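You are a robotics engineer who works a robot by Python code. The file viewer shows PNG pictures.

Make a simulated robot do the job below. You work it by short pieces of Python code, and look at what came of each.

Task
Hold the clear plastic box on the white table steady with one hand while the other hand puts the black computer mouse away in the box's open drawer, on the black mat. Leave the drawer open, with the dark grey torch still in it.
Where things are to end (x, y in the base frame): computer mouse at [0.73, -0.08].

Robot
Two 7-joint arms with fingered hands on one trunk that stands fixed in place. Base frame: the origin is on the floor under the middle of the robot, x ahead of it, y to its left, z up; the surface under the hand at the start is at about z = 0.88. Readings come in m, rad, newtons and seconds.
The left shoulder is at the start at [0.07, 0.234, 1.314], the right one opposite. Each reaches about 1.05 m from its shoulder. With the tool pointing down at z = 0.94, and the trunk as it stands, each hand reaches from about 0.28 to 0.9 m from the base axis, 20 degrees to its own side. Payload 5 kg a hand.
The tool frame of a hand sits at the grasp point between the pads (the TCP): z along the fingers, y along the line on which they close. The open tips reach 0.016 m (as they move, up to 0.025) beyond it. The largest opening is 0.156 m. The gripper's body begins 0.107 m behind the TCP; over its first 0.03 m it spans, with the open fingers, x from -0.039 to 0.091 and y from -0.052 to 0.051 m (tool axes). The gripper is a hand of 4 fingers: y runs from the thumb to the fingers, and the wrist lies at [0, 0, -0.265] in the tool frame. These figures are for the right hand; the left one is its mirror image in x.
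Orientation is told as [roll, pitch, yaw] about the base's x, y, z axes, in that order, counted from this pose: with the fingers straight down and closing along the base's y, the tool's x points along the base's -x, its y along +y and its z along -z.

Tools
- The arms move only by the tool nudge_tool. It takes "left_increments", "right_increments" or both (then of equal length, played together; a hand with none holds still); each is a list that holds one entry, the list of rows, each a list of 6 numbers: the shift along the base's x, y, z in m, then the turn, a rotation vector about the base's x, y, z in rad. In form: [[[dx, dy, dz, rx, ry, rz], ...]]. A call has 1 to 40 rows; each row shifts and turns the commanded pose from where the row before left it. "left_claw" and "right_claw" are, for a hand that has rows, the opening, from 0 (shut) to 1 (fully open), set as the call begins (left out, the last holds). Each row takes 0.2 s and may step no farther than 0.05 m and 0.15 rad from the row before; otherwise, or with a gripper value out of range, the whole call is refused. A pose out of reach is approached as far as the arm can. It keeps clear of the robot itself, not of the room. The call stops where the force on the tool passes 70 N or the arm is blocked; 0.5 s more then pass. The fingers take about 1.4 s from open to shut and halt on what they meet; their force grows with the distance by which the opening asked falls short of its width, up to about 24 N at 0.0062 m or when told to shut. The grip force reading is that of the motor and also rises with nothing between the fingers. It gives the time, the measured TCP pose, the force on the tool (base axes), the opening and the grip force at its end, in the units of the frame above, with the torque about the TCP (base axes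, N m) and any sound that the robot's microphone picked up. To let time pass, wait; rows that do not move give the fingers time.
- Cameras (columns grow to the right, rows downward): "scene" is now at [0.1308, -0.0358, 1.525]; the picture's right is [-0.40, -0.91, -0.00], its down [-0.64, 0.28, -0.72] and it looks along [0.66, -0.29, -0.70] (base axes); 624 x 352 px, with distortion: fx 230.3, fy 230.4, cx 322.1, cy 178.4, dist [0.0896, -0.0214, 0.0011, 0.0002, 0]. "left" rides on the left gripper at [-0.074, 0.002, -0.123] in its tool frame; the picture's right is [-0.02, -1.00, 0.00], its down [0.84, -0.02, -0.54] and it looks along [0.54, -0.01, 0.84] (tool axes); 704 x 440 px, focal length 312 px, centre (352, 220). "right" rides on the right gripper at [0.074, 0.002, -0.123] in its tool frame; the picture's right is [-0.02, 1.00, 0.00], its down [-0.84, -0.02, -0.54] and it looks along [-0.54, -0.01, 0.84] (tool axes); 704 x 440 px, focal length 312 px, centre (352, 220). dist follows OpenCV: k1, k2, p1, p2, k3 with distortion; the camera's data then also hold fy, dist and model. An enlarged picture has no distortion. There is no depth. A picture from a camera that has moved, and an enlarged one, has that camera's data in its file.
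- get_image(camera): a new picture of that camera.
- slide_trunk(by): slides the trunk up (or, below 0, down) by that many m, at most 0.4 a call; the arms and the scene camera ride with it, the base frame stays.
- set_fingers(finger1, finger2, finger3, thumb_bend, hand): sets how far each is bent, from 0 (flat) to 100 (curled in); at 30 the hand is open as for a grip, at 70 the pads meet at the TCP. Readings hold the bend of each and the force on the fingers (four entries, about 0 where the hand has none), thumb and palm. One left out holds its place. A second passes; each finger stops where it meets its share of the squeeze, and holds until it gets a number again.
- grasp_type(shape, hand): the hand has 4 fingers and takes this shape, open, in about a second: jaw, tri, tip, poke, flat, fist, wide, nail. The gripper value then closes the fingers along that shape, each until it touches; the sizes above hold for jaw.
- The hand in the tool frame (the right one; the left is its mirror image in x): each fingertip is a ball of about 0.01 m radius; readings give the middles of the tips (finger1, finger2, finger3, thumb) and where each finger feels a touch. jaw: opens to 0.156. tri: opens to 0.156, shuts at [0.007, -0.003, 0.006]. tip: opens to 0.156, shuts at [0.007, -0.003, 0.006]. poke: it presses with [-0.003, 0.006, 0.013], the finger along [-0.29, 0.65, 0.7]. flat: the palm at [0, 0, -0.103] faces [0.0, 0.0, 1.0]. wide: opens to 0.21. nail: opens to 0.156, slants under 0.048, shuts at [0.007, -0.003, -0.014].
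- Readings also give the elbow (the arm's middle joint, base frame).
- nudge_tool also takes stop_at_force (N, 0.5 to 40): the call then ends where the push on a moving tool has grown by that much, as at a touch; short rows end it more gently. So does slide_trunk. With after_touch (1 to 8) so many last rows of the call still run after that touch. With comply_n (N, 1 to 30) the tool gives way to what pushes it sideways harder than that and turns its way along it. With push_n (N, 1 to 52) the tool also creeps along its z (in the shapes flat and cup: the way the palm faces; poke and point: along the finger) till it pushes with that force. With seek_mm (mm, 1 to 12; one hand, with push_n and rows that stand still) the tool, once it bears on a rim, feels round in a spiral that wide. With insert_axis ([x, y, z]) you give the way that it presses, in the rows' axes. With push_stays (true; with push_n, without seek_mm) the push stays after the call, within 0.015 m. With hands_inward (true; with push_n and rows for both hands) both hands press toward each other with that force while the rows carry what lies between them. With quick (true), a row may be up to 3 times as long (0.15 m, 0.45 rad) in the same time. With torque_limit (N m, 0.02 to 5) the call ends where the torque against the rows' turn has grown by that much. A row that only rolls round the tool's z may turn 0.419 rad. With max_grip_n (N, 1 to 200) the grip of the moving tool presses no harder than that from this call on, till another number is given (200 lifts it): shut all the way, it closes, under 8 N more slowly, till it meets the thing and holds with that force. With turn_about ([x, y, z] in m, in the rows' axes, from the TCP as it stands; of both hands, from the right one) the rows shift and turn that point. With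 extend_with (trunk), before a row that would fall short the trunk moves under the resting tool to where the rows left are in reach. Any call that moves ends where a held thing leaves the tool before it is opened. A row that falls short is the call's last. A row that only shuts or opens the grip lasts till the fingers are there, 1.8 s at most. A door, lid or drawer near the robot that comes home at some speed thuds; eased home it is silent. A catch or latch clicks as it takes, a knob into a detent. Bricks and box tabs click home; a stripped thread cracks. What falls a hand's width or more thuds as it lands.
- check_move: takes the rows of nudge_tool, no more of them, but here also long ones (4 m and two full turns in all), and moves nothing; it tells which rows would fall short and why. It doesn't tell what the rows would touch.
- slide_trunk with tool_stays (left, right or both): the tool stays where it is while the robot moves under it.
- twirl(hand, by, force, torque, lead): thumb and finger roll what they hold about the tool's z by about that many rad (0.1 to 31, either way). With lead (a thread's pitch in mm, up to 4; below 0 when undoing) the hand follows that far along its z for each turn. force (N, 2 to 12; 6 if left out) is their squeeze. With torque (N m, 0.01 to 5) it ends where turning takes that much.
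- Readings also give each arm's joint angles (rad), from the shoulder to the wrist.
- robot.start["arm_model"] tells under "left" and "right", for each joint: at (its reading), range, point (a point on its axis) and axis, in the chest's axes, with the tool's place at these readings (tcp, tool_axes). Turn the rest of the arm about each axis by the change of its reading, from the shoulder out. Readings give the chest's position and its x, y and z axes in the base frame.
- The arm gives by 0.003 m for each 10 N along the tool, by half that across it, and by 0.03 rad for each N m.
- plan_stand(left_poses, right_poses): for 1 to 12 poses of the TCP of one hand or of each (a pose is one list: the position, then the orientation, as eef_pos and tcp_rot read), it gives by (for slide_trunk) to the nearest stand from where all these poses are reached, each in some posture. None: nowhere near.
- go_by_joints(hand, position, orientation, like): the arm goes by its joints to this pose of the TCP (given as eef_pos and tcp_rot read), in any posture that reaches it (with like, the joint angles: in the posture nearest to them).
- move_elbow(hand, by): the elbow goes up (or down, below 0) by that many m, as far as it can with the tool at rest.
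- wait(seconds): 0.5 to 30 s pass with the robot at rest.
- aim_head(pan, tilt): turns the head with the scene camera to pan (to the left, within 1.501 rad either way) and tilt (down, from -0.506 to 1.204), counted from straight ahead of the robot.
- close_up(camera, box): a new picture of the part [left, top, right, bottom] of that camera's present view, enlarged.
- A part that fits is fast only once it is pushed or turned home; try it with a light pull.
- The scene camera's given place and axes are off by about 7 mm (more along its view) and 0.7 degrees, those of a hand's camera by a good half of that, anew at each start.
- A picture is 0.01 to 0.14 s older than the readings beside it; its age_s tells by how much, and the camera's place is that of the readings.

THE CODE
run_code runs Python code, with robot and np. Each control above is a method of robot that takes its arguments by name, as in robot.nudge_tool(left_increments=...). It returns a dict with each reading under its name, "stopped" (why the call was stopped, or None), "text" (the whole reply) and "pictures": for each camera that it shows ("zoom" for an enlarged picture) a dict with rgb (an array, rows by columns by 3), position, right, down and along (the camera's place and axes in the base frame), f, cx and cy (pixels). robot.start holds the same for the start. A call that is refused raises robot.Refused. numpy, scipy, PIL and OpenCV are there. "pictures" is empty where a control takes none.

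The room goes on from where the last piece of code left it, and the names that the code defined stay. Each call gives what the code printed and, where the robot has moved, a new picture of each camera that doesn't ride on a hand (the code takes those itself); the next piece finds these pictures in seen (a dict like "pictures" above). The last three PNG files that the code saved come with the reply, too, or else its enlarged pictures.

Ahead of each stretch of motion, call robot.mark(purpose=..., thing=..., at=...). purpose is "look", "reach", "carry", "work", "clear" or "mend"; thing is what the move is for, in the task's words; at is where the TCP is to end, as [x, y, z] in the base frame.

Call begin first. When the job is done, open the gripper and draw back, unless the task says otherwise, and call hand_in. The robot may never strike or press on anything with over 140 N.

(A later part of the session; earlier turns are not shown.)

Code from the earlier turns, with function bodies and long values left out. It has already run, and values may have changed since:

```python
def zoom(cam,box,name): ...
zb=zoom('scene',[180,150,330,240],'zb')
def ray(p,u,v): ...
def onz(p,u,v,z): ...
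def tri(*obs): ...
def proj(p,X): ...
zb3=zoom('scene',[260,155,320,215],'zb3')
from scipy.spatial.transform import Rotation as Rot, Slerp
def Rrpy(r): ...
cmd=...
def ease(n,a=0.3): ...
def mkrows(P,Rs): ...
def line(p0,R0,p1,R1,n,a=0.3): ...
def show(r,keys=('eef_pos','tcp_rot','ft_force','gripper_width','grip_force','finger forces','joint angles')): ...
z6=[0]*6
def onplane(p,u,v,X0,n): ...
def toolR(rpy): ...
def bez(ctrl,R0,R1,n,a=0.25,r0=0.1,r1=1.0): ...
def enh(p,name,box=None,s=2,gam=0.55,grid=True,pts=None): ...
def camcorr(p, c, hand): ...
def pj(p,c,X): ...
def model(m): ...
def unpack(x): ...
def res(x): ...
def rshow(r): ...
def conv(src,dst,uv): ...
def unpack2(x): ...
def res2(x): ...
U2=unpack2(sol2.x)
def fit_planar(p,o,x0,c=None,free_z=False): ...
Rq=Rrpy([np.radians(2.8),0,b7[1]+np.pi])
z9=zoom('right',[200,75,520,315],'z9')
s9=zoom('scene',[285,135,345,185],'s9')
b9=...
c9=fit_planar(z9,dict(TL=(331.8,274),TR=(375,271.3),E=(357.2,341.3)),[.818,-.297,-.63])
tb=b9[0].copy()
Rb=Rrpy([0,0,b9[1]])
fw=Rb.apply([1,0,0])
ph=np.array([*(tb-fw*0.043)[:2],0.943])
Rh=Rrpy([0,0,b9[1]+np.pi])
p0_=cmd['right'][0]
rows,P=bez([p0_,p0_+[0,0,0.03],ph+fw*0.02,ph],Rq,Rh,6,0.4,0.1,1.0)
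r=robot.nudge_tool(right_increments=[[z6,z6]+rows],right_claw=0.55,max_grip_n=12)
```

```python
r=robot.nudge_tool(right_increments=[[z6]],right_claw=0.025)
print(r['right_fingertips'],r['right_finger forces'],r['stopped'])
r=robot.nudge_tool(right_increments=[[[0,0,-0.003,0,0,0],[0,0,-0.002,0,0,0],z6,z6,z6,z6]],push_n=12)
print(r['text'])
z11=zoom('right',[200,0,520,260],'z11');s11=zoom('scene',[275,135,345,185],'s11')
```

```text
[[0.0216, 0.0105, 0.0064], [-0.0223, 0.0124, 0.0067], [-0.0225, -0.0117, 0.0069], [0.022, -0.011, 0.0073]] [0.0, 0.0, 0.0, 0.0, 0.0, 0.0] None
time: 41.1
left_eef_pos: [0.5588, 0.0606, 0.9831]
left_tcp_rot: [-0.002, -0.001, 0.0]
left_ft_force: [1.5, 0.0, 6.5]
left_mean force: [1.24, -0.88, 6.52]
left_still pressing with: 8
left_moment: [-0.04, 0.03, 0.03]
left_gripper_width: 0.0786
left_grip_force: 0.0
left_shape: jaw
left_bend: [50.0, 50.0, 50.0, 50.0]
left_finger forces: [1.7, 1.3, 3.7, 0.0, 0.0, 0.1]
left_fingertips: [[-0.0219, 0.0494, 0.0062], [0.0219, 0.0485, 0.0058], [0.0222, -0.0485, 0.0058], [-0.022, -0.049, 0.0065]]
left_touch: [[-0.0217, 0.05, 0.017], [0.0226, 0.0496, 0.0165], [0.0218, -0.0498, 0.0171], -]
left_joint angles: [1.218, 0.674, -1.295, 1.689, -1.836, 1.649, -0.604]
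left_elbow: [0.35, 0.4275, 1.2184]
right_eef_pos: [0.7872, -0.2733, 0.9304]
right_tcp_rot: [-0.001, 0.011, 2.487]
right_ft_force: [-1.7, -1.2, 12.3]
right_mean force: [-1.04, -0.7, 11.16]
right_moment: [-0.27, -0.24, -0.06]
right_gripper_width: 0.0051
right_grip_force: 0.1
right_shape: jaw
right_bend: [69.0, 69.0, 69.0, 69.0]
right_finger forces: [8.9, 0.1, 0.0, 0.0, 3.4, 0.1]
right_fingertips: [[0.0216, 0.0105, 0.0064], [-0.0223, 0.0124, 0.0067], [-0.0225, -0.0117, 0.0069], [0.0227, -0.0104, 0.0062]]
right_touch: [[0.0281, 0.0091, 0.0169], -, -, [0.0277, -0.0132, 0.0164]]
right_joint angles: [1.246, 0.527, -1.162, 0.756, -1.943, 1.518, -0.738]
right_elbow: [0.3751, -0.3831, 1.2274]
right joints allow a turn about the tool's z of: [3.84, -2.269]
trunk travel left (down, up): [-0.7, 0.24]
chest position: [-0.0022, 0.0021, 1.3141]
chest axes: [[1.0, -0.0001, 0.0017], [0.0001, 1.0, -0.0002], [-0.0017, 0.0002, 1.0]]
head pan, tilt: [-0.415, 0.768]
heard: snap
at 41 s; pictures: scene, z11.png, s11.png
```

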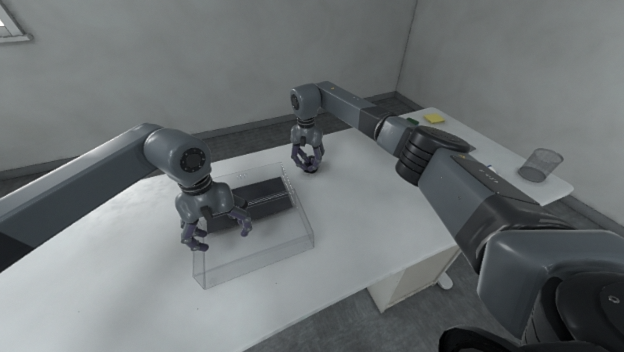

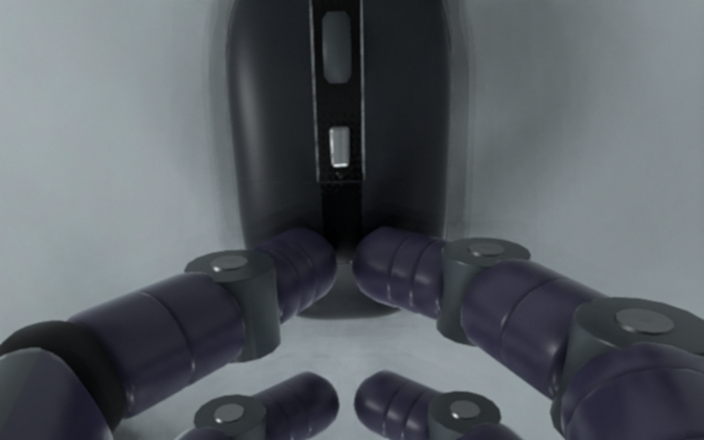

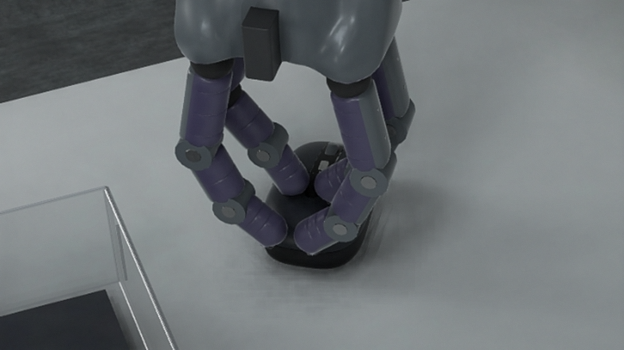

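```python
p11=np.array(r['right_eef_pos'])
g2=np.array([*(tb+fw*0.001)[:2],0.8995])
top=np.array([p11[0],p11[1],0.942])
rows2,P=bez([top,top+fw*0.035+[0,0,0.004],g2+[0,0,0.045],g2],Rh,Rh,11,0.4)
print(P.round(3))
print(robot.check_move(right_increments=[[[0,0,0.0116,0,0,0]]+rows2])['text'])
robot.mark(purpose='reach',thing='black computer mouse',at=g2.round(4).tolist())
r=robot.nudge_tool(right_increments=[[[0,0,0.005,0,0,0],[0,0,0.0066,0,0,0]]])
print(r['right_eef_pos'],r['right_tcp_rot'],r['stopped'],r.get('heard'))
pa=np.array(r['right_eef_pos'])
rows2,P=bez([pa,pa+fw*0.035+[0,0,0.004],g2+[0,0,0.045],g2],Rh,Rh,11,0.4)
r=robot.nudge_tool(right_increments=[rows2],right_claw=0.54)
cmd['right']=[g2.copy(),Rh]
rshow(r);r12=r
z12=zoom('right',[200,75,520,315],'z12');s12=zoom('scene',[285,135,345,185],'s12')
enh(z12,'e1',[120,0,580,440],2.2)
enh(s12,'e2',[150,40,470,350],3)
```

```text
[[ 0.787 -0.273  0.942]
 [ 0.789 -0.275  0.942]
 [ 0.792 -0.277  0.943]
 [ 0.798 -0.281  0.943]
 [ 0.805 -0.287  0.943]
 [ 0.813 -0.294  0.941]
 [ 0.818 -0.298  0.932]
 [ 0.82  -0.3    0.922]
 [ 0.821 -0.301  0.913]
 [ 0.821 -0.301  0.906]
 [ 0.821 -0.301  0.902]
 [ 0.821 -0.301  0.9  ]]
every row is in reach
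right fingertips at the last pose, as now bent (base frame): [[0.83, -0.324, 0.887], [0.795, -0.298, 0.887], [0.809, -0.279, 0.887], [0.844, -0.306, 0.887]]
[0.7858, -0.2748, 0.9362] [-0.001, 0.005, 2.488] None None
{'stopped': None, 'time': 44.7, 'left_eef_pos': [0.559, 0.0605, 0.9832], 'left_ft_force': [-0.1, 1.6, 9.4], 'left_still pressing with': 8, 'right_eef_pos': [0.8213, -0.2993, 0.9002], 'right_tcp_rot': [0.002, 0.002, 2.488], 'right_ft_force': [0.1, 0.7, 0.8], 'right_moment': [0.01, -0.01, -0.02], 'right_gripper_width': 0.0841, 'right_grip_force': 0.1, 'right_shape': 'jaw', 'right_bend': [49.0, 49.0, 49.0, 48.0], 'right_finger forces': [0.0, 0.0, 0.0, 0.0, 0.0, 0.1], 'right_fingertips': [[0.0215, 0.0515, 0.0063], [-0.022, 0.0512, 0.0063], [-0.0225, -0.051, 0.0061], [0.0218, -0.0518, 0.0059]], 'right_joint angles': [1.304, 0.332, -1.157, 0.314, -1.957, 1.428, -0.96], "right joints allow a turn about the tool's z of": [3.84, -1.92]}
at 45 s; pictures: scene, s12.png, e1.png, e2.png
```

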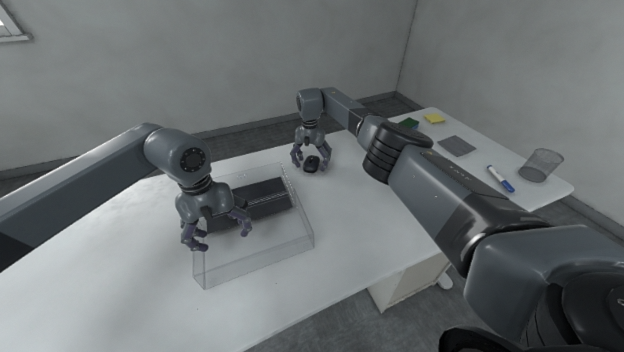

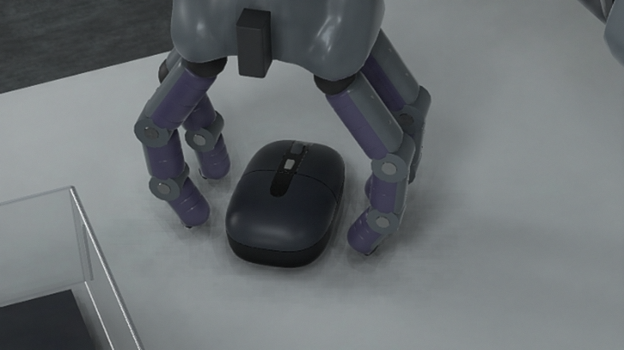

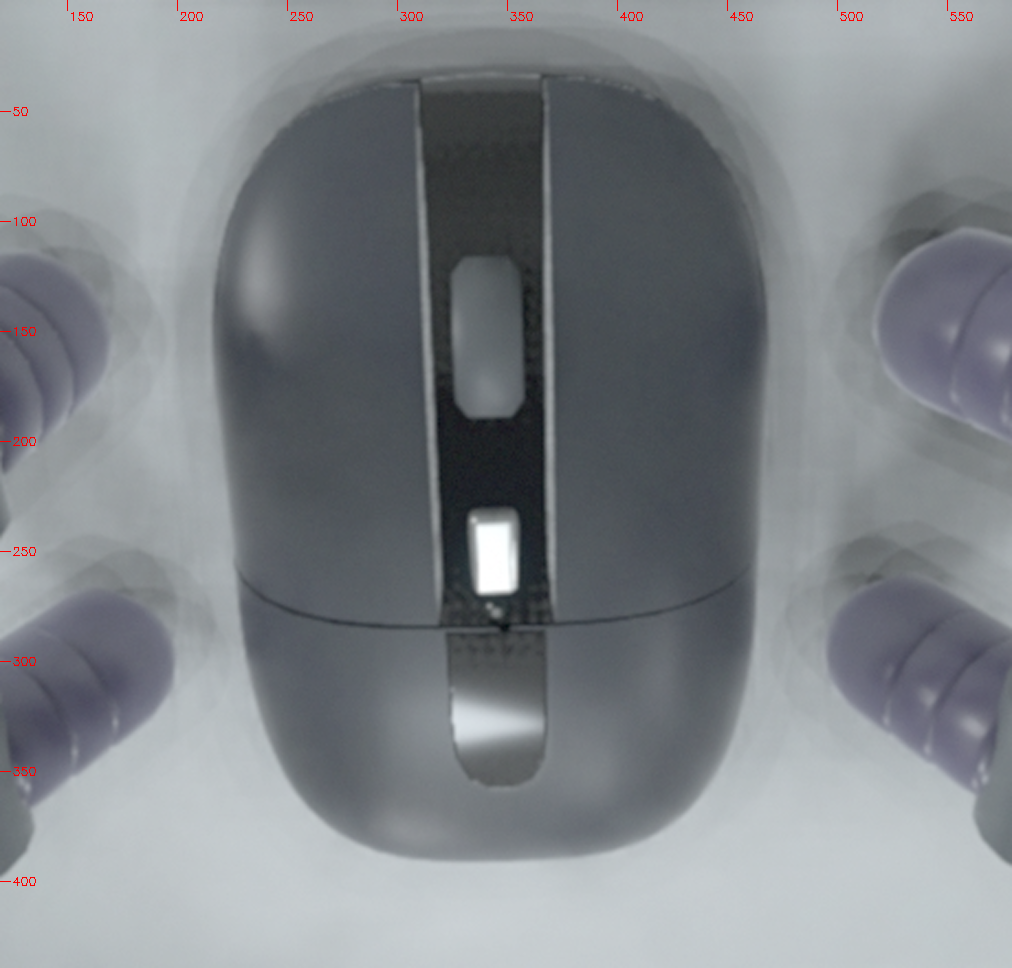

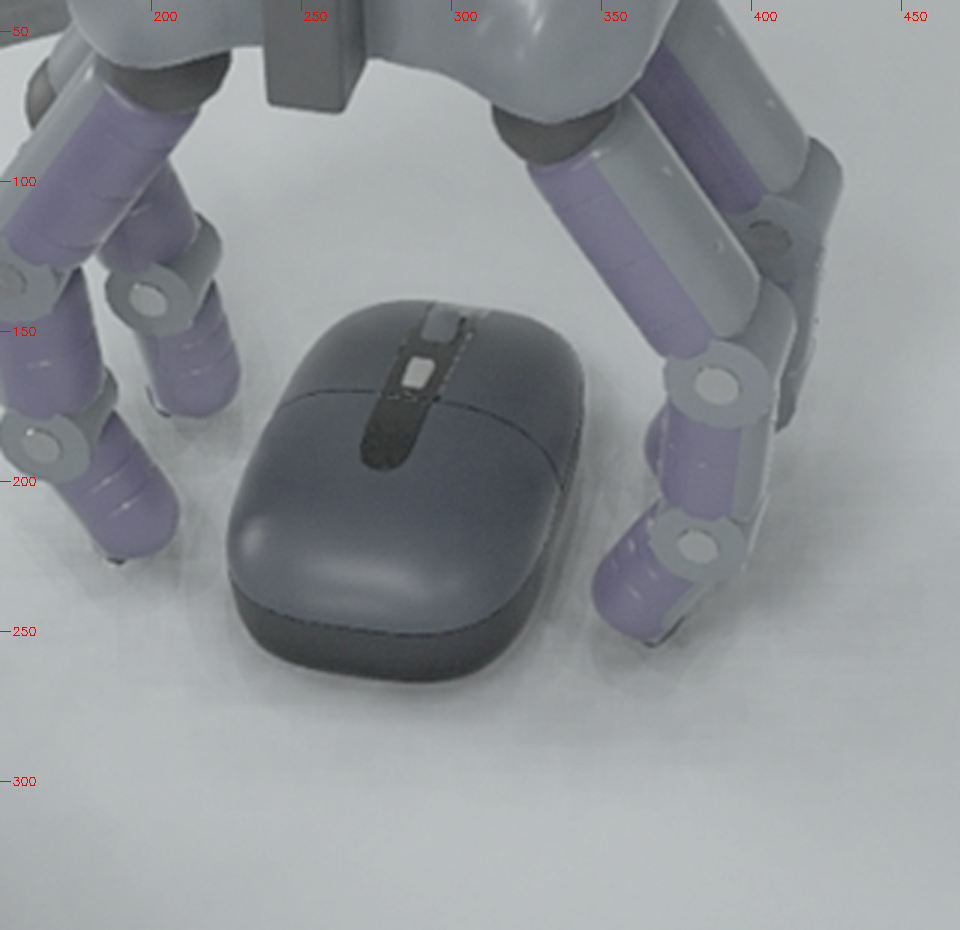

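```python
r=robot.nudge_tool(right_increments=[[[0,0,-0.002,0,0,0]]],stop_at_force=2)
print(r['right_eef_pos'],r['stopped'],r['right_finger forces'])
cmd['right'][0]=g2+[0,0,-0.002]
if r['stopped'] is None:
    r=robot.nudge_tool(right_increments=[[z6]],right_claw=0.0,max_grip_n=3.5)
    rshow(r);print(r['text'].split('\n')[-1])
```

```text
[0.8216, -0.299, 0.8992] None [0.1, 0.1, 0.0, 0.1, 0.0, 0.0]
{'stopped': None, 'time': 46.9, 'left_eef_pos': [0.558, 0.0608, 0.9824], 'left_ft_force': [0.2, 0.8, 7.5], 'left_still pressing with': 8, 'right_eef_pos': [0.8213, -0.2992, 0.8988], 'right_tcp_rot': [0.004, 0.002, 2.488], 'right_ft_force': [-0.4, -0.4, 1.1], 'right_mean force': [0.03, -0.04, 0.16], 'right_moment': [0.0, 0.08, 0.05], 'right_gripper_width': 0.054, 'right_grip_force': 4.0, 'right_shape': 'jaw', 'right_bend': [56.0, 55.0, 56.0, 57.0], 'right_finger forces': [2.9, 4.6, 3.2, 0.1, 3.1, 0.0], 'right_fingertips': [[0.0225, 0.0375, 0.0058], [-0.0222, 0.0385, 0.006], [-0.0222, -0.0378, 0.0066], [0.0222, -0.0364, 0.0059]], 'right_touch': [[0.0207, 0.029, 0.0053], [-0.0222, 0.0331, 0.0082], [-0.0227, -0.03, 0.0049], [0.0218, -0.0284, 0.0059]], 'right_joint angles': [1.302, 0.328, -1.157, 0.305, -1.957, 1.424, -0.965], "right joints allow a turn about the tool's z of": [3.84, -1.92]}
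head pan, tilt: [-0.415, 0.768]
at 47 s; pictures: scene
```

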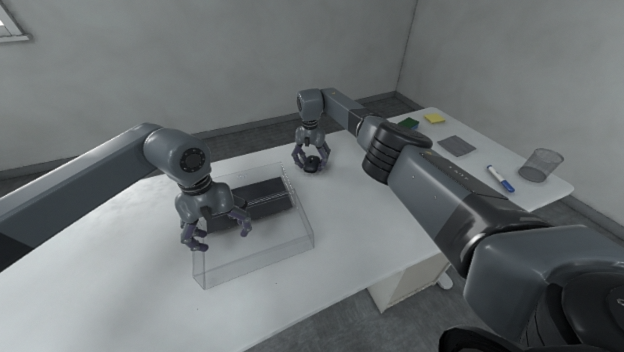

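```python
def onz_c(p,c,u,v,z):
    o,A=camcorr(p,c,None);d=A@np.array([(u-p['cx'])/p['f'],(v-p['cy'])/p['f'],1]);return o+d*(z-o[2])/d[2]
cs=U2['cs']
print('housing FR',onz_c(zb,cs,457,150,0.966).round(4),'FL',onz_c(zb,cs,75,258,0.966).round(4))
print('drawer FR',[onz_c(zb,cs,406,46,z).round(4) for z in (0.957,0.961)],'BR',[onz_c(zb3,cs,334,222,z).round(4) for z in (0.957,0.961)])
print('mat FR',onz_c(zb,cs,404,103,0.889).round(4),'BR',onz_c(zb,cs,452,222,0.889).round(4))
g3=cmd['right'][0]
Rp=Rrpy([0,0,np.radians(177.7)])
hov2=np.array([0.731,-0.075,1.003])
rows,P=bez([g3,g3+[0,0,0.15],[0.79,-0.25,1.055],hov2],Rh,Rp,18,0.3,0.15,0.95)
print(P.round(3))
chk=robot.check_move(right_increments=[rows+[[0,0,-0.1,0,0,0],[0,0,0.15,0,0,0]]])['text'];print(chk)
```

```text
housing FR [ 0.6482 -0.1689  0.966 ] FL [0.6597 0.1332 0.966 ]
drawer FR [array([ 0.809 , -0.1717,  0.957 ]), array([ 0.8042, -0.1707,  0.961 ])] BR [array([ 0.6369, -0.1636,  0.957 ]), array([ 0.6333, -0.1627,  0.961 ])]
mat FR [ 0.8043 -0.1596  0.889 ] BR [ 0.6375 -0.1537  0.889 ]
[[ 0.821 -0.301  0.898]
 [ 0.821 -0.301  0.902]
 [ 0.821 -0.301  0.911]
 [ 0.82  -0.3    0.925]
 [ 0.82  -0.299  0.943]
 [ 0.818 -0.295  0.966]
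 [ 0.814 -0.288  0.99 ]
 [ 0.808 -0.275  1.011]
 [ 0.799 -0.255  1.025]
 [ 0.789 -0.233  1.031]
 [ 0.78  -0.209  1.032]
 [ 0.77  -0.185  1.03 ]
 [ 0.762 -0.162  1.026]
 [ 0.753 -0.138  1.02 ]
 [ 0.745 -0.117  1.015]
 [ 0.74  -0.1    1.01 ]
 [ 0.735 -0.087  1.007]
 [ 0.732 -0.079  1.004]
 [ 0.731 -0.075  1.003]]
every row is in reach
right fingertips at the last pose, as now bent (base frame): [[0.752, -0.112, 1.047], [0.708, -0.113, 1.047], [0.711, -0.036, 1.047], [0.755, -0.039, 1.047]]
at 47 s; pictures: scene
```

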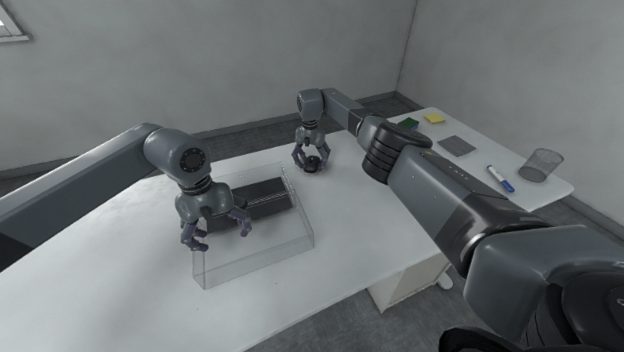

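```python
hov2=np.array([0.729,-0.077,1.003])
rows,P=bez([g3,g3+[0,0,0.15],[0.79,-0.25,1.055],hov2],Rh,Rp,18,0.3,0.15,0.95)
robot.mark(purpose='carry',thing='black computer mouse',at=[0.729,-0.078,0.907])
r=robot.nudge_tool(right_increments=[rows])
cmd['right']=[hov2.copy(),Rp]
rshow(r);print(r['text'].split('\n')[-1]);r13=r
R13=robot.get_image(camera='right')['pictures']['right'];enh(R13,'e1',None,2,0.7)
s13=zoom('scene',[210,120,340,230],'s13')
```

```text
{'stopped': None, 'time': 51.0, 'left_eef_pos': [0.558, 0.0605, 0.9824], 'left_ft_force': [0.2, 0.7, 8.3], 'left_still pressing with': 8, 'right_eef_pos': [0.7276, -0.0781, 1.0029], 'right_tcp_rot': [-0.002, -0.001, 3.096], 'right_ft_force': [-1.2, 0.3, -1.0], 'right_moment': [0.03, 0.0, -0.01], 'right_gripper_width': 0.054, 'right_grip_force': 2.8, 'right_shape': 'jaw', 'right_bend': [56.0, 55.0, 56.0, 57.0], 'right_finger forces': [2.8, 3.5, 3.2, 0.0, 3.1, 0.0], 'right_fingertips': [[0.0225, 0.0375, 0.0058], [-0.0219, 0.0387, 0.0071], [-0.0222, -0.0378, 0.0066], [0.0222, -0.0364, 0.0059]], 'right_touch': [[0.0213, 0.0294, 0.0054], [-0.0218, 0.0307, 0.0056], [-0.0221, -0.0298, 0.0048], [0.0223, -0.0281, 0.0063]], 'right_joint angles': [1.3, 0.396, -1.199, 1.042, -1.918, 1.663, -0.942], "right joints allow a turn about the tool's z of": [4.014, -2.094]}
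head pan, tilt: [-0.415, 0.768]
at 51 s; pictures: scene, e1.png, s13.png
```

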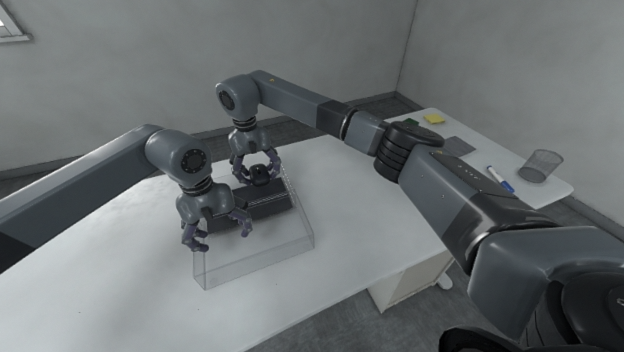

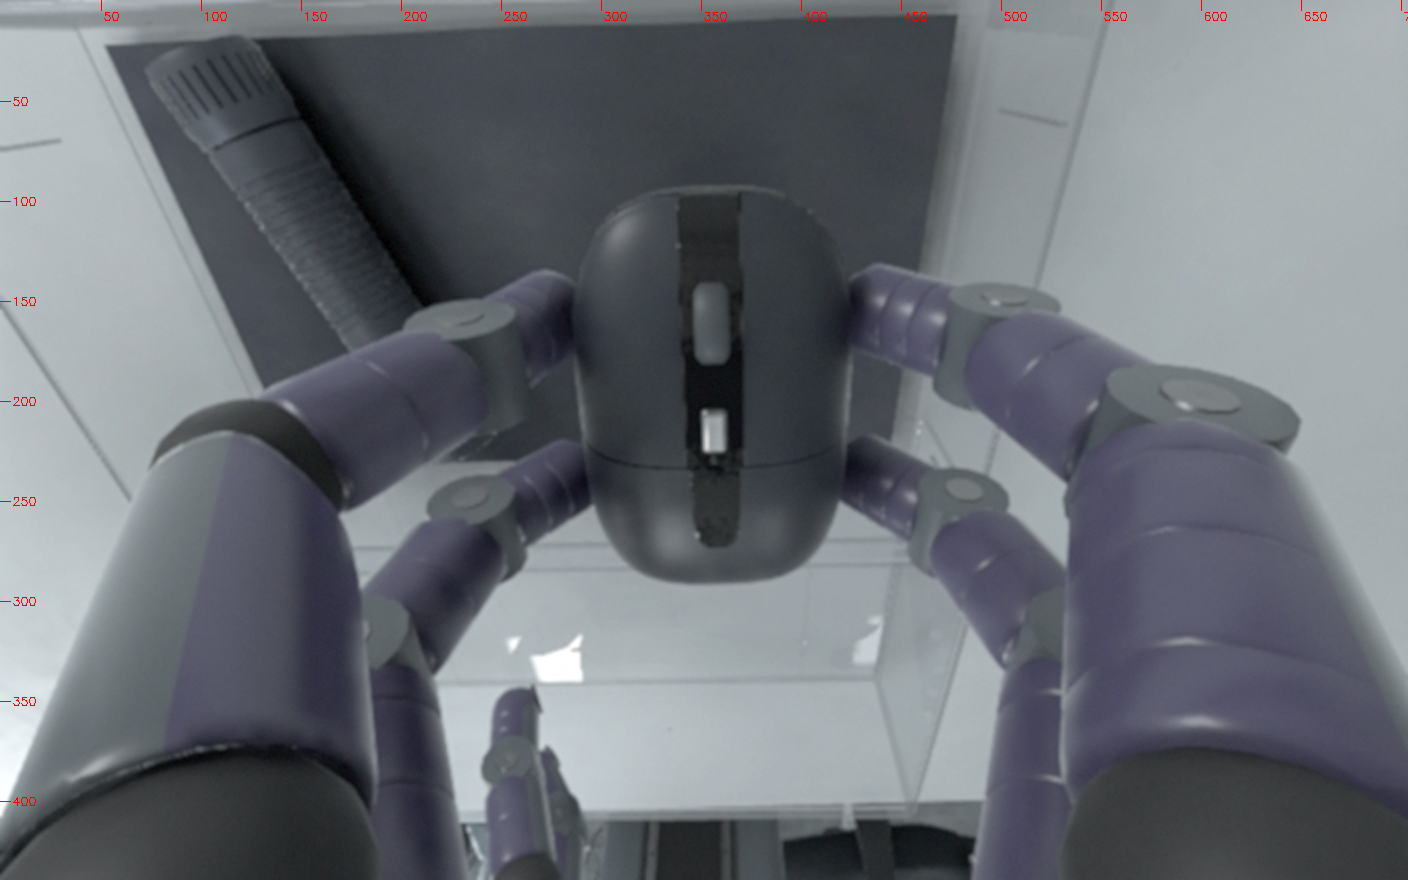

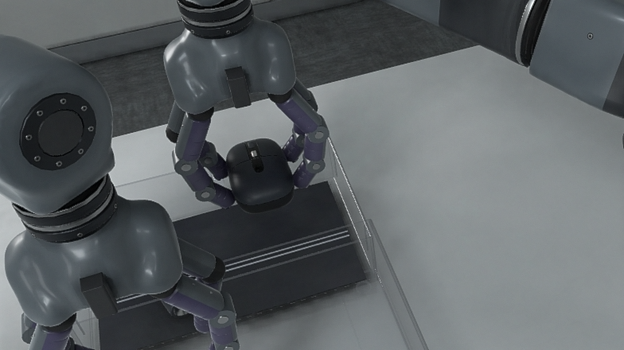

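```python
ch=U2['ch']
print('wall top',onz_c(R13,ch,550,15,0.96).round(4),onz_c(R13,ch,518,138,0.96).round(4))
print('mat FR',onz_c(R13,ch,478,7,0.889).round(4),'FL',onz_c(R13,ch,53,22,0.889).round(4),'right edge',onz_c(R13,ch,448,215,0.889).round(4))
print('housing edge',onz_c(R13,ch,440,269,0.966).round(4),onz_c(R13,ch,190,273,0.966).round(4))
def tri_c(*obs):
    A=np.zeros((3,3));b=np.zeros(3)
    for p,c,u,v in obs:
        o,B=camcorr(p,c,None);d=B@np.array([(u-p['cx'])/p['f'],(v-p['cy'])/p['f'],1]);d/=np.linalg.norm(d)
        M=np.eye(3)-np.outer(d,d);A+=M;b+=M@o
    return np.linalg.solve(A,b).round(4)
print('mat corner',tri_c((R13,ch,478,7),(zb,cs,404,103)),tri_c((R13,ch,53,22),(zb,cs,118,179)))
print('torch tail',onz_c(R13,ch,105,38,0.905).round(4),onz_c(R13,ch,190,160,0.905).round(4))
```

```text
wall top [ 0.7975 -0.1705  0.96  ] [ 0.7411 -0.1684  0.96  ]
mat FR [ 0.8029 -0.1611  0.889 ] FL [0.8144 0.1136 0.889 ] right edge [ 0.6472 -0.1571  0.889 ]
housing edge [ 0.6531 -0.1317  0.966 ] [0.6611 0.0427 0.966 ]
mat corner [ 0.8028 -0.1599  0.8907] [0.8147 0.1149 0.888 ]
torch tail [0.8033 0.0731 0.905 ] [0.7209 0.0486 0.905 ]
at 51 s; pictures: none, as the robot has not moved
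```

```python
low=np.array([0.7312,-0.078,0.913])
r=robot.nudge_tool(right_increments=[line(hov2,Rp,low,Rp,8,0.4)])
print(r['right_eef_pos'],r['stopped'],r['right_ft_force'],r['right_finger forces'],r.get('heard'))
if r['stopped'] is None and r['right_ft_force'][2]<2:
    r=robot.nudge_tool(right_increments=[[[0,0,-0.003,0,0,0]]+[[0,0,-0.0015,0,0,0]]*6],stop_at_force=2.5)
    rshow(r);print(r['text'].split('\n')[-1])
r14=r
R14=robot.get_image(camera='right')['pictures']['right'];enh(R14,'e1',None,2,0.6)
s14=zoom('scene',[220,140,320,225],'s14')
```

```text
[0.7294, -0.0766, 0.9121] None [-0.1, -0.1, -0.5] [3.0, 3.5, 3.2, 0.0, 3.2, 0.0] None
{'stopped': "stopped in row 4 (right hand): the force on the tool changed by as much as was asked; the commanded pose now lies on the row's line, as far along as the tool got", 'time': 54.3, 'left_eef_pos': [0.5581, 0.061, 0.9825], 'left_ft_force': [-0.7, 0.5, 6.9], 'left_still pressing with': 8, 'right_eef_pos': [0.7306, -0.0773, 0.907], 'right_tcp_rot': [-0.002, -0.001, 3.096], 'right_ft_force': [0.3, 0.6, -0.6], 'right_moment': [0.01, 0.0, 0.03], 'right_gripper_width': 0.054, 'right_grip_force': 3.5, 'right_shape': 'jaw', 'right_bend': [56.0, 55.0, 56.0, 57.0], 'right_finger forces': [2.9, 4.0, 3.4, 0.0, 3.3, 0.1], 'right_fingertips': [[0.0225, 0.0375, 0.0058], [-0.0219, 0.0387, 0.0071], [-0.0222, -0.0378, 0.0066], [0.0222, -0.0364, 0.0059]], 'right_touch': [[0.0215, 0.029, 0.005], [-0.0219, 0.0321, 0.0073], [-0.0221, -0.0297, 0.0053], [0.0221, -0.0288, 0.0063]], 'right_joint angles': [1.204, 0.365, -1.246, 0.96, -1.955, 1.522, -0.976], "right joints allow a turn about the tool's z of": [4.014, -1.92]}
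stopped in row 4 (right hand): the force on the tool changed by as much as was asked; the commanded pose now lies on the row's line, as far along as the tool got
at 54 s; pictures: scene, e1.png, s14.png
```

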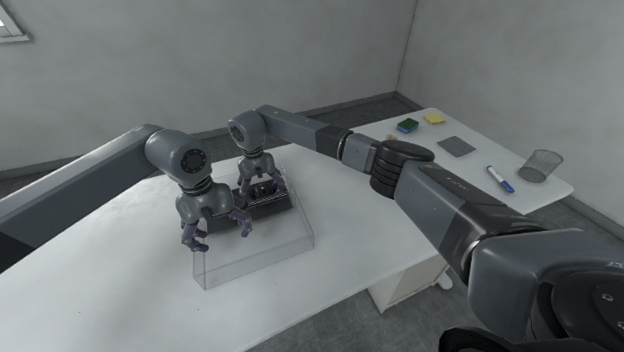

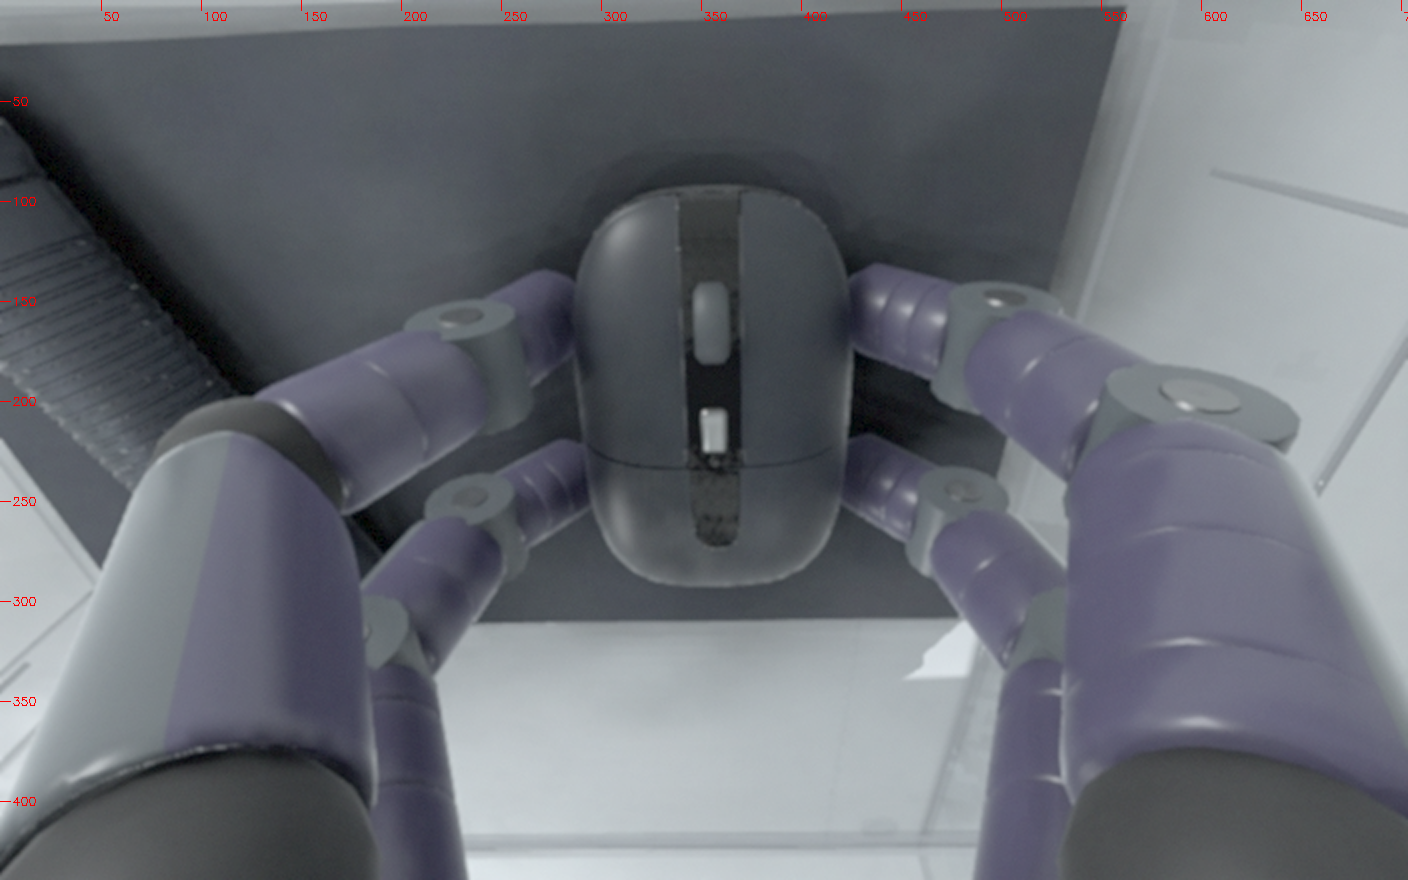

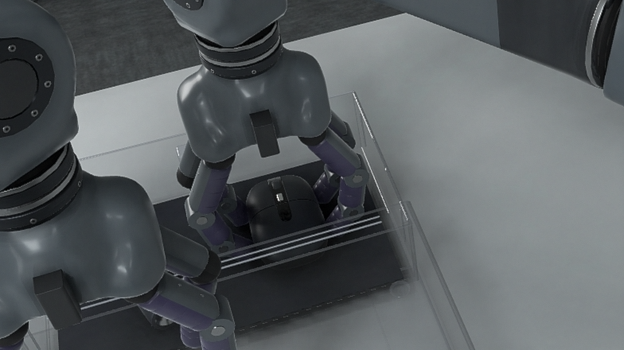

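```python
robot.mark(purpose='clear',thing='black computer mouse',at=[0.70,-0.17,1.08])
r=robot.nudge_tool(right_increments=[[z6]],right_claw=0.49)
print(r['right_gripper_width'],r['right_fingertips'],r['right_finger forces'],r['stopped'],r.get('heard'))
if max(r['right_finger forces'])<0.6 and r['right_gripper_width']>0.07:
    p_=np.array(r['right_eef_pos']);end=np.array([0.70,-0.19,1.08])
    rows,P=bez([p_,p_+[0,0,0.12],p_+[0,0,0.17],end],Rp,Rp,13,0.35)
    print(P.round(3))
    r=robot.nudge_tool(right_increments=[rows])
    cmd['right']=[end,Rp]
    rshow(r);print(r['text'].split('\n')[-1])
    R15=robot.get_image(camera='right')['pictures']['right'];enh(R15,'e1',None,2,0.6)
    s15=zoom('scene',[220,150,320,225],'s15')
```

```text
0.0754 [[0.022, 0.0469, 0.0055], [-0.0221, 0.0476, 0.0069], [-0.0218, -0.0475, 0.0058], [0.0219, -0.0474, 0.0074]] [0.0, 0.0, 0.0, 0.0, 0.0, 0.1] None None
[[ 0.731 -0.077  0.907]
 [ 0.731 -0.077  0.912]
 [ 0.731 -0.077  0.923]
 [ 0.731 -0.077  0.94 ]
 [ 0.73  -0.078  0.964]
 [ 0.73  -0.08   0.991]
 [ 0.729 -0.084  1.017]
 [ 0.726 -0.094  1.042]
 [ 0.721 -0.112  1.062]
 [ 0.715 -0.136  1.073]
 [ 0.709 -0.158  1.077]
 [ 0.704 -0.174  1.079]
 [ 0.701 -0.185  1.08 ]
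 [ 0.7   -0.19   1.08 ]]
{'stopped': None, 'time': 58.6, 'left_eef_pos': [0.5581, 0.0606, 0.9826], 'left_ft_force': [-0.7, -0.4, 8.9], 'left_still pressing with': 8, 'right_eef_pos': [0.7004, -0.1894, 1.0817], 'right_tcp_rot': [-0.004, -0.001, 3.096], 'right_ft_force': [0.7, -0.1, -0.3], 'right_moment': [0.03, 0.03, 0.0], 'right_gripper_width': 0.0753, 'right_grip_force': 0.2, 'right_shape': 'jaw', 'right_bend': [50.0, 51.0, 50.0, 51.0], 'right_finger forces': [0.0, 0.1, 0.1, 0.1, 0.0, 0.0], 'right_fingertips': [[0.022, 0.0469, 0.0055], [-0.0221, 0.0476, 0.0069], [-0.0218, -0.0475, 0.0058], [0.0219, -0.0474, 0.0074]], 'right_joint angles': [1.354, 0.674, -1.159, 1.258, -1.817, 1.775, -1.0], "right joints allow a turn about the tool's z of": [4.014, -1.92]}
head pan, tilt: [-0.415, 0.768]
at 59 s; pictures: scene, e1.png, s15.png
```

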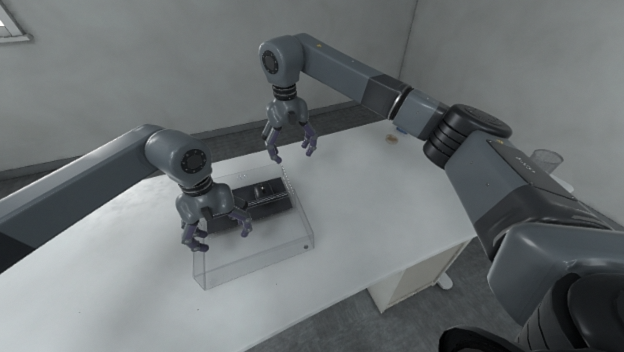

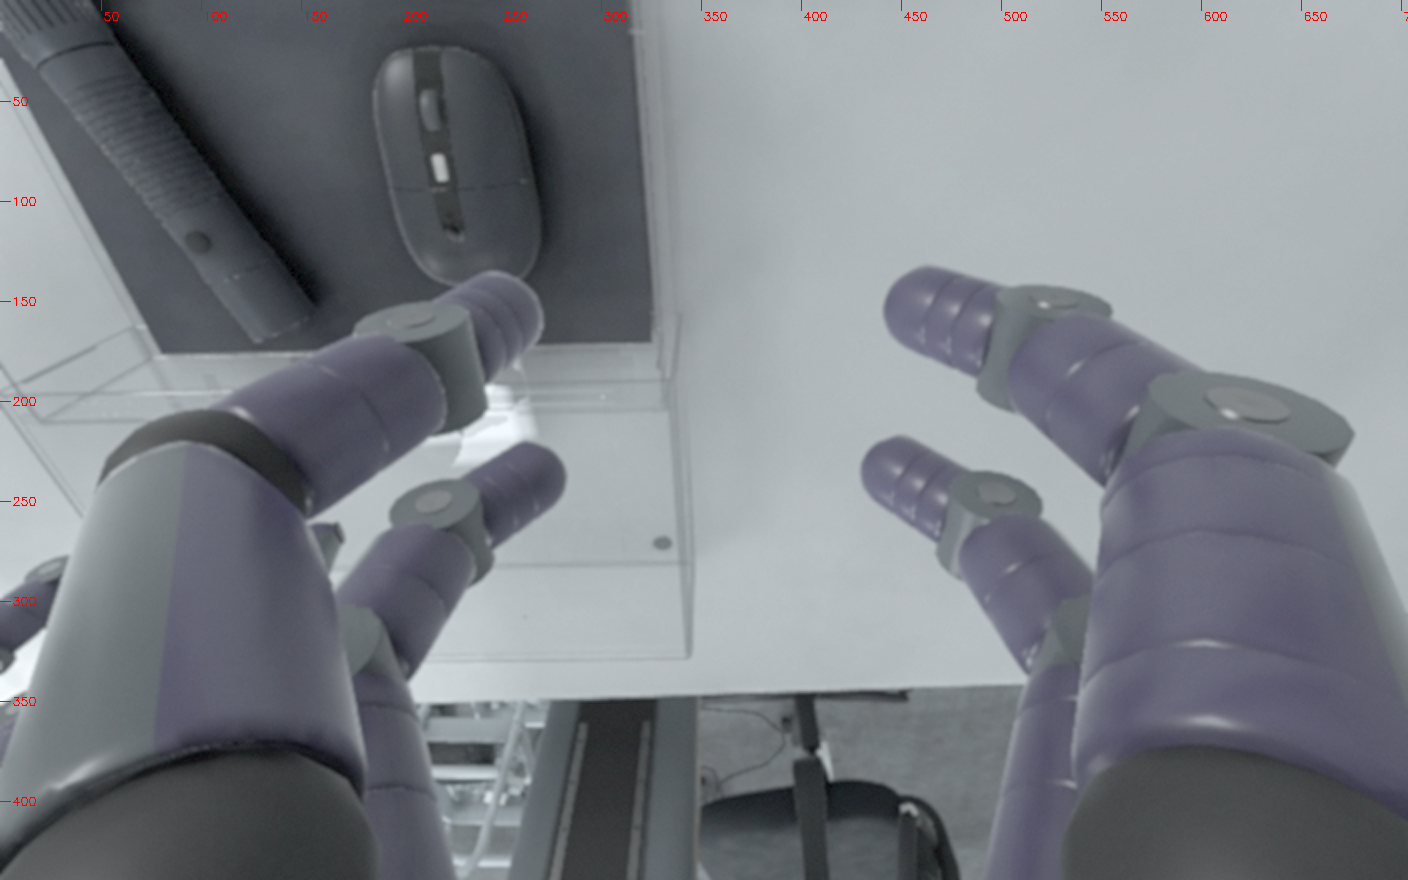

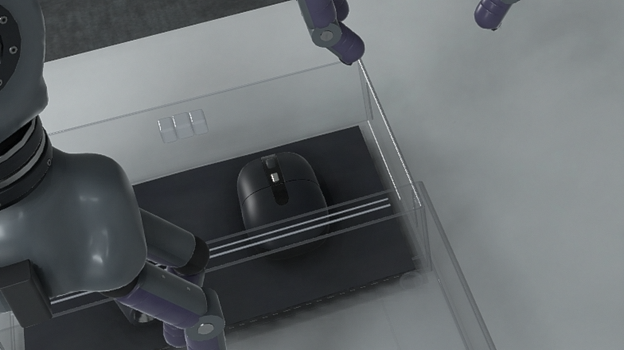

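```python
robot.mark(purpose='clear',thing='clear plastic box',at=[0.53,0.12,1.10])
r=robot.nudge_tool(left_increments=[[[0,0,0.005,0,0,0],[0,0,0.012,0,0,0],[0,0,0.013,0,0,0]]])
print(r['left_eef_pos'],r['left_finger forces'],r['stopped'])
I=Rot.identity();pl=np.array(r['left_eef_pos'])
r=robot.nudge_tool(left_increments=[line(pl,I,np.array([0.53,0.12,1.10]),I,7,0.4)],right_increments=[line(end,Rp,end+[-0.04,-0.07,0.02],Rp,7,0.4)],left_claw=1.0,right_claw=1.0)
show(r);print(r.get('heard'))
zf1=zoom('scene',[170,140,340,300],'zf1')
zf2=zoom('scene',[180,150,330,240],'zf2')
Rf=robot.get_image(camera='right')['pictures']['right']
print('mouse button',tri_c((R15,ch,219.5,83.5),(s15,cs,275,177)))
```

```text
[0.5585, 0.0617, 1.0093] [0.0, 0.1, 0.0, 0.1, 0.0, 0.0] None
t 61.4 stopped None chest [0.0008, -0.0002, 1.3163]
left {'eef_pos': [0.5297, 0.1204, 1.1003], 'tcp_rot': [-0.002, 0.0, 0.0], 'ft_force': [0.1, 0.0, 0.3], 'gripper_width': 0.1551, 'grip_force': 0.1, 'finger forces': [0.0, 0.1, 0.0, 0.1, 0.0, 0.1], 'joint angles': [1.321, 0.845, -1.173, 1.847, -1.676, 1.813, -0.614]}
right {'eef_pos': [0.6611, -0.2603, 1.1002], 'tcp_rot': [-0.004, -0.001, 3.096], 'ft_force': [-0.2, 0.2, 0.8], 'gripper_width': 0.1547, 'grip_force': 0.1, 'finger forces': [0.1, 0.0, 0.0, 0.0, 0.0, 0.0], 'joint angles': [1.332, 0.88, -1.121, 1.426, -1.763, 1.803, -1.037]}
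None
mouse button [ 0.7354 -0.0777  0.9266]
at 61 s; pictures: scene, zf1.png, zf2.png
```

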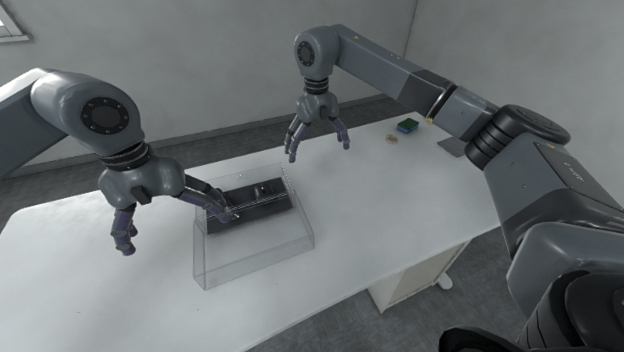

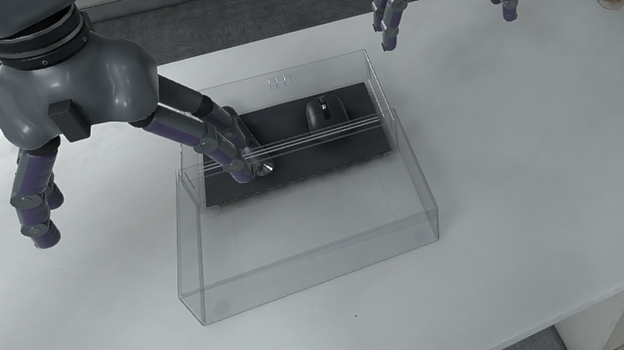

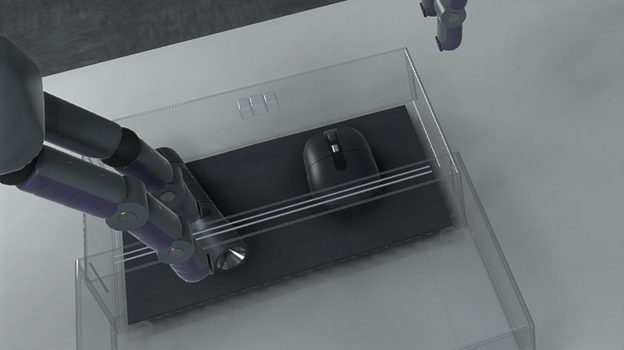

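Request:
hand_in()

```text
Handed in.
```

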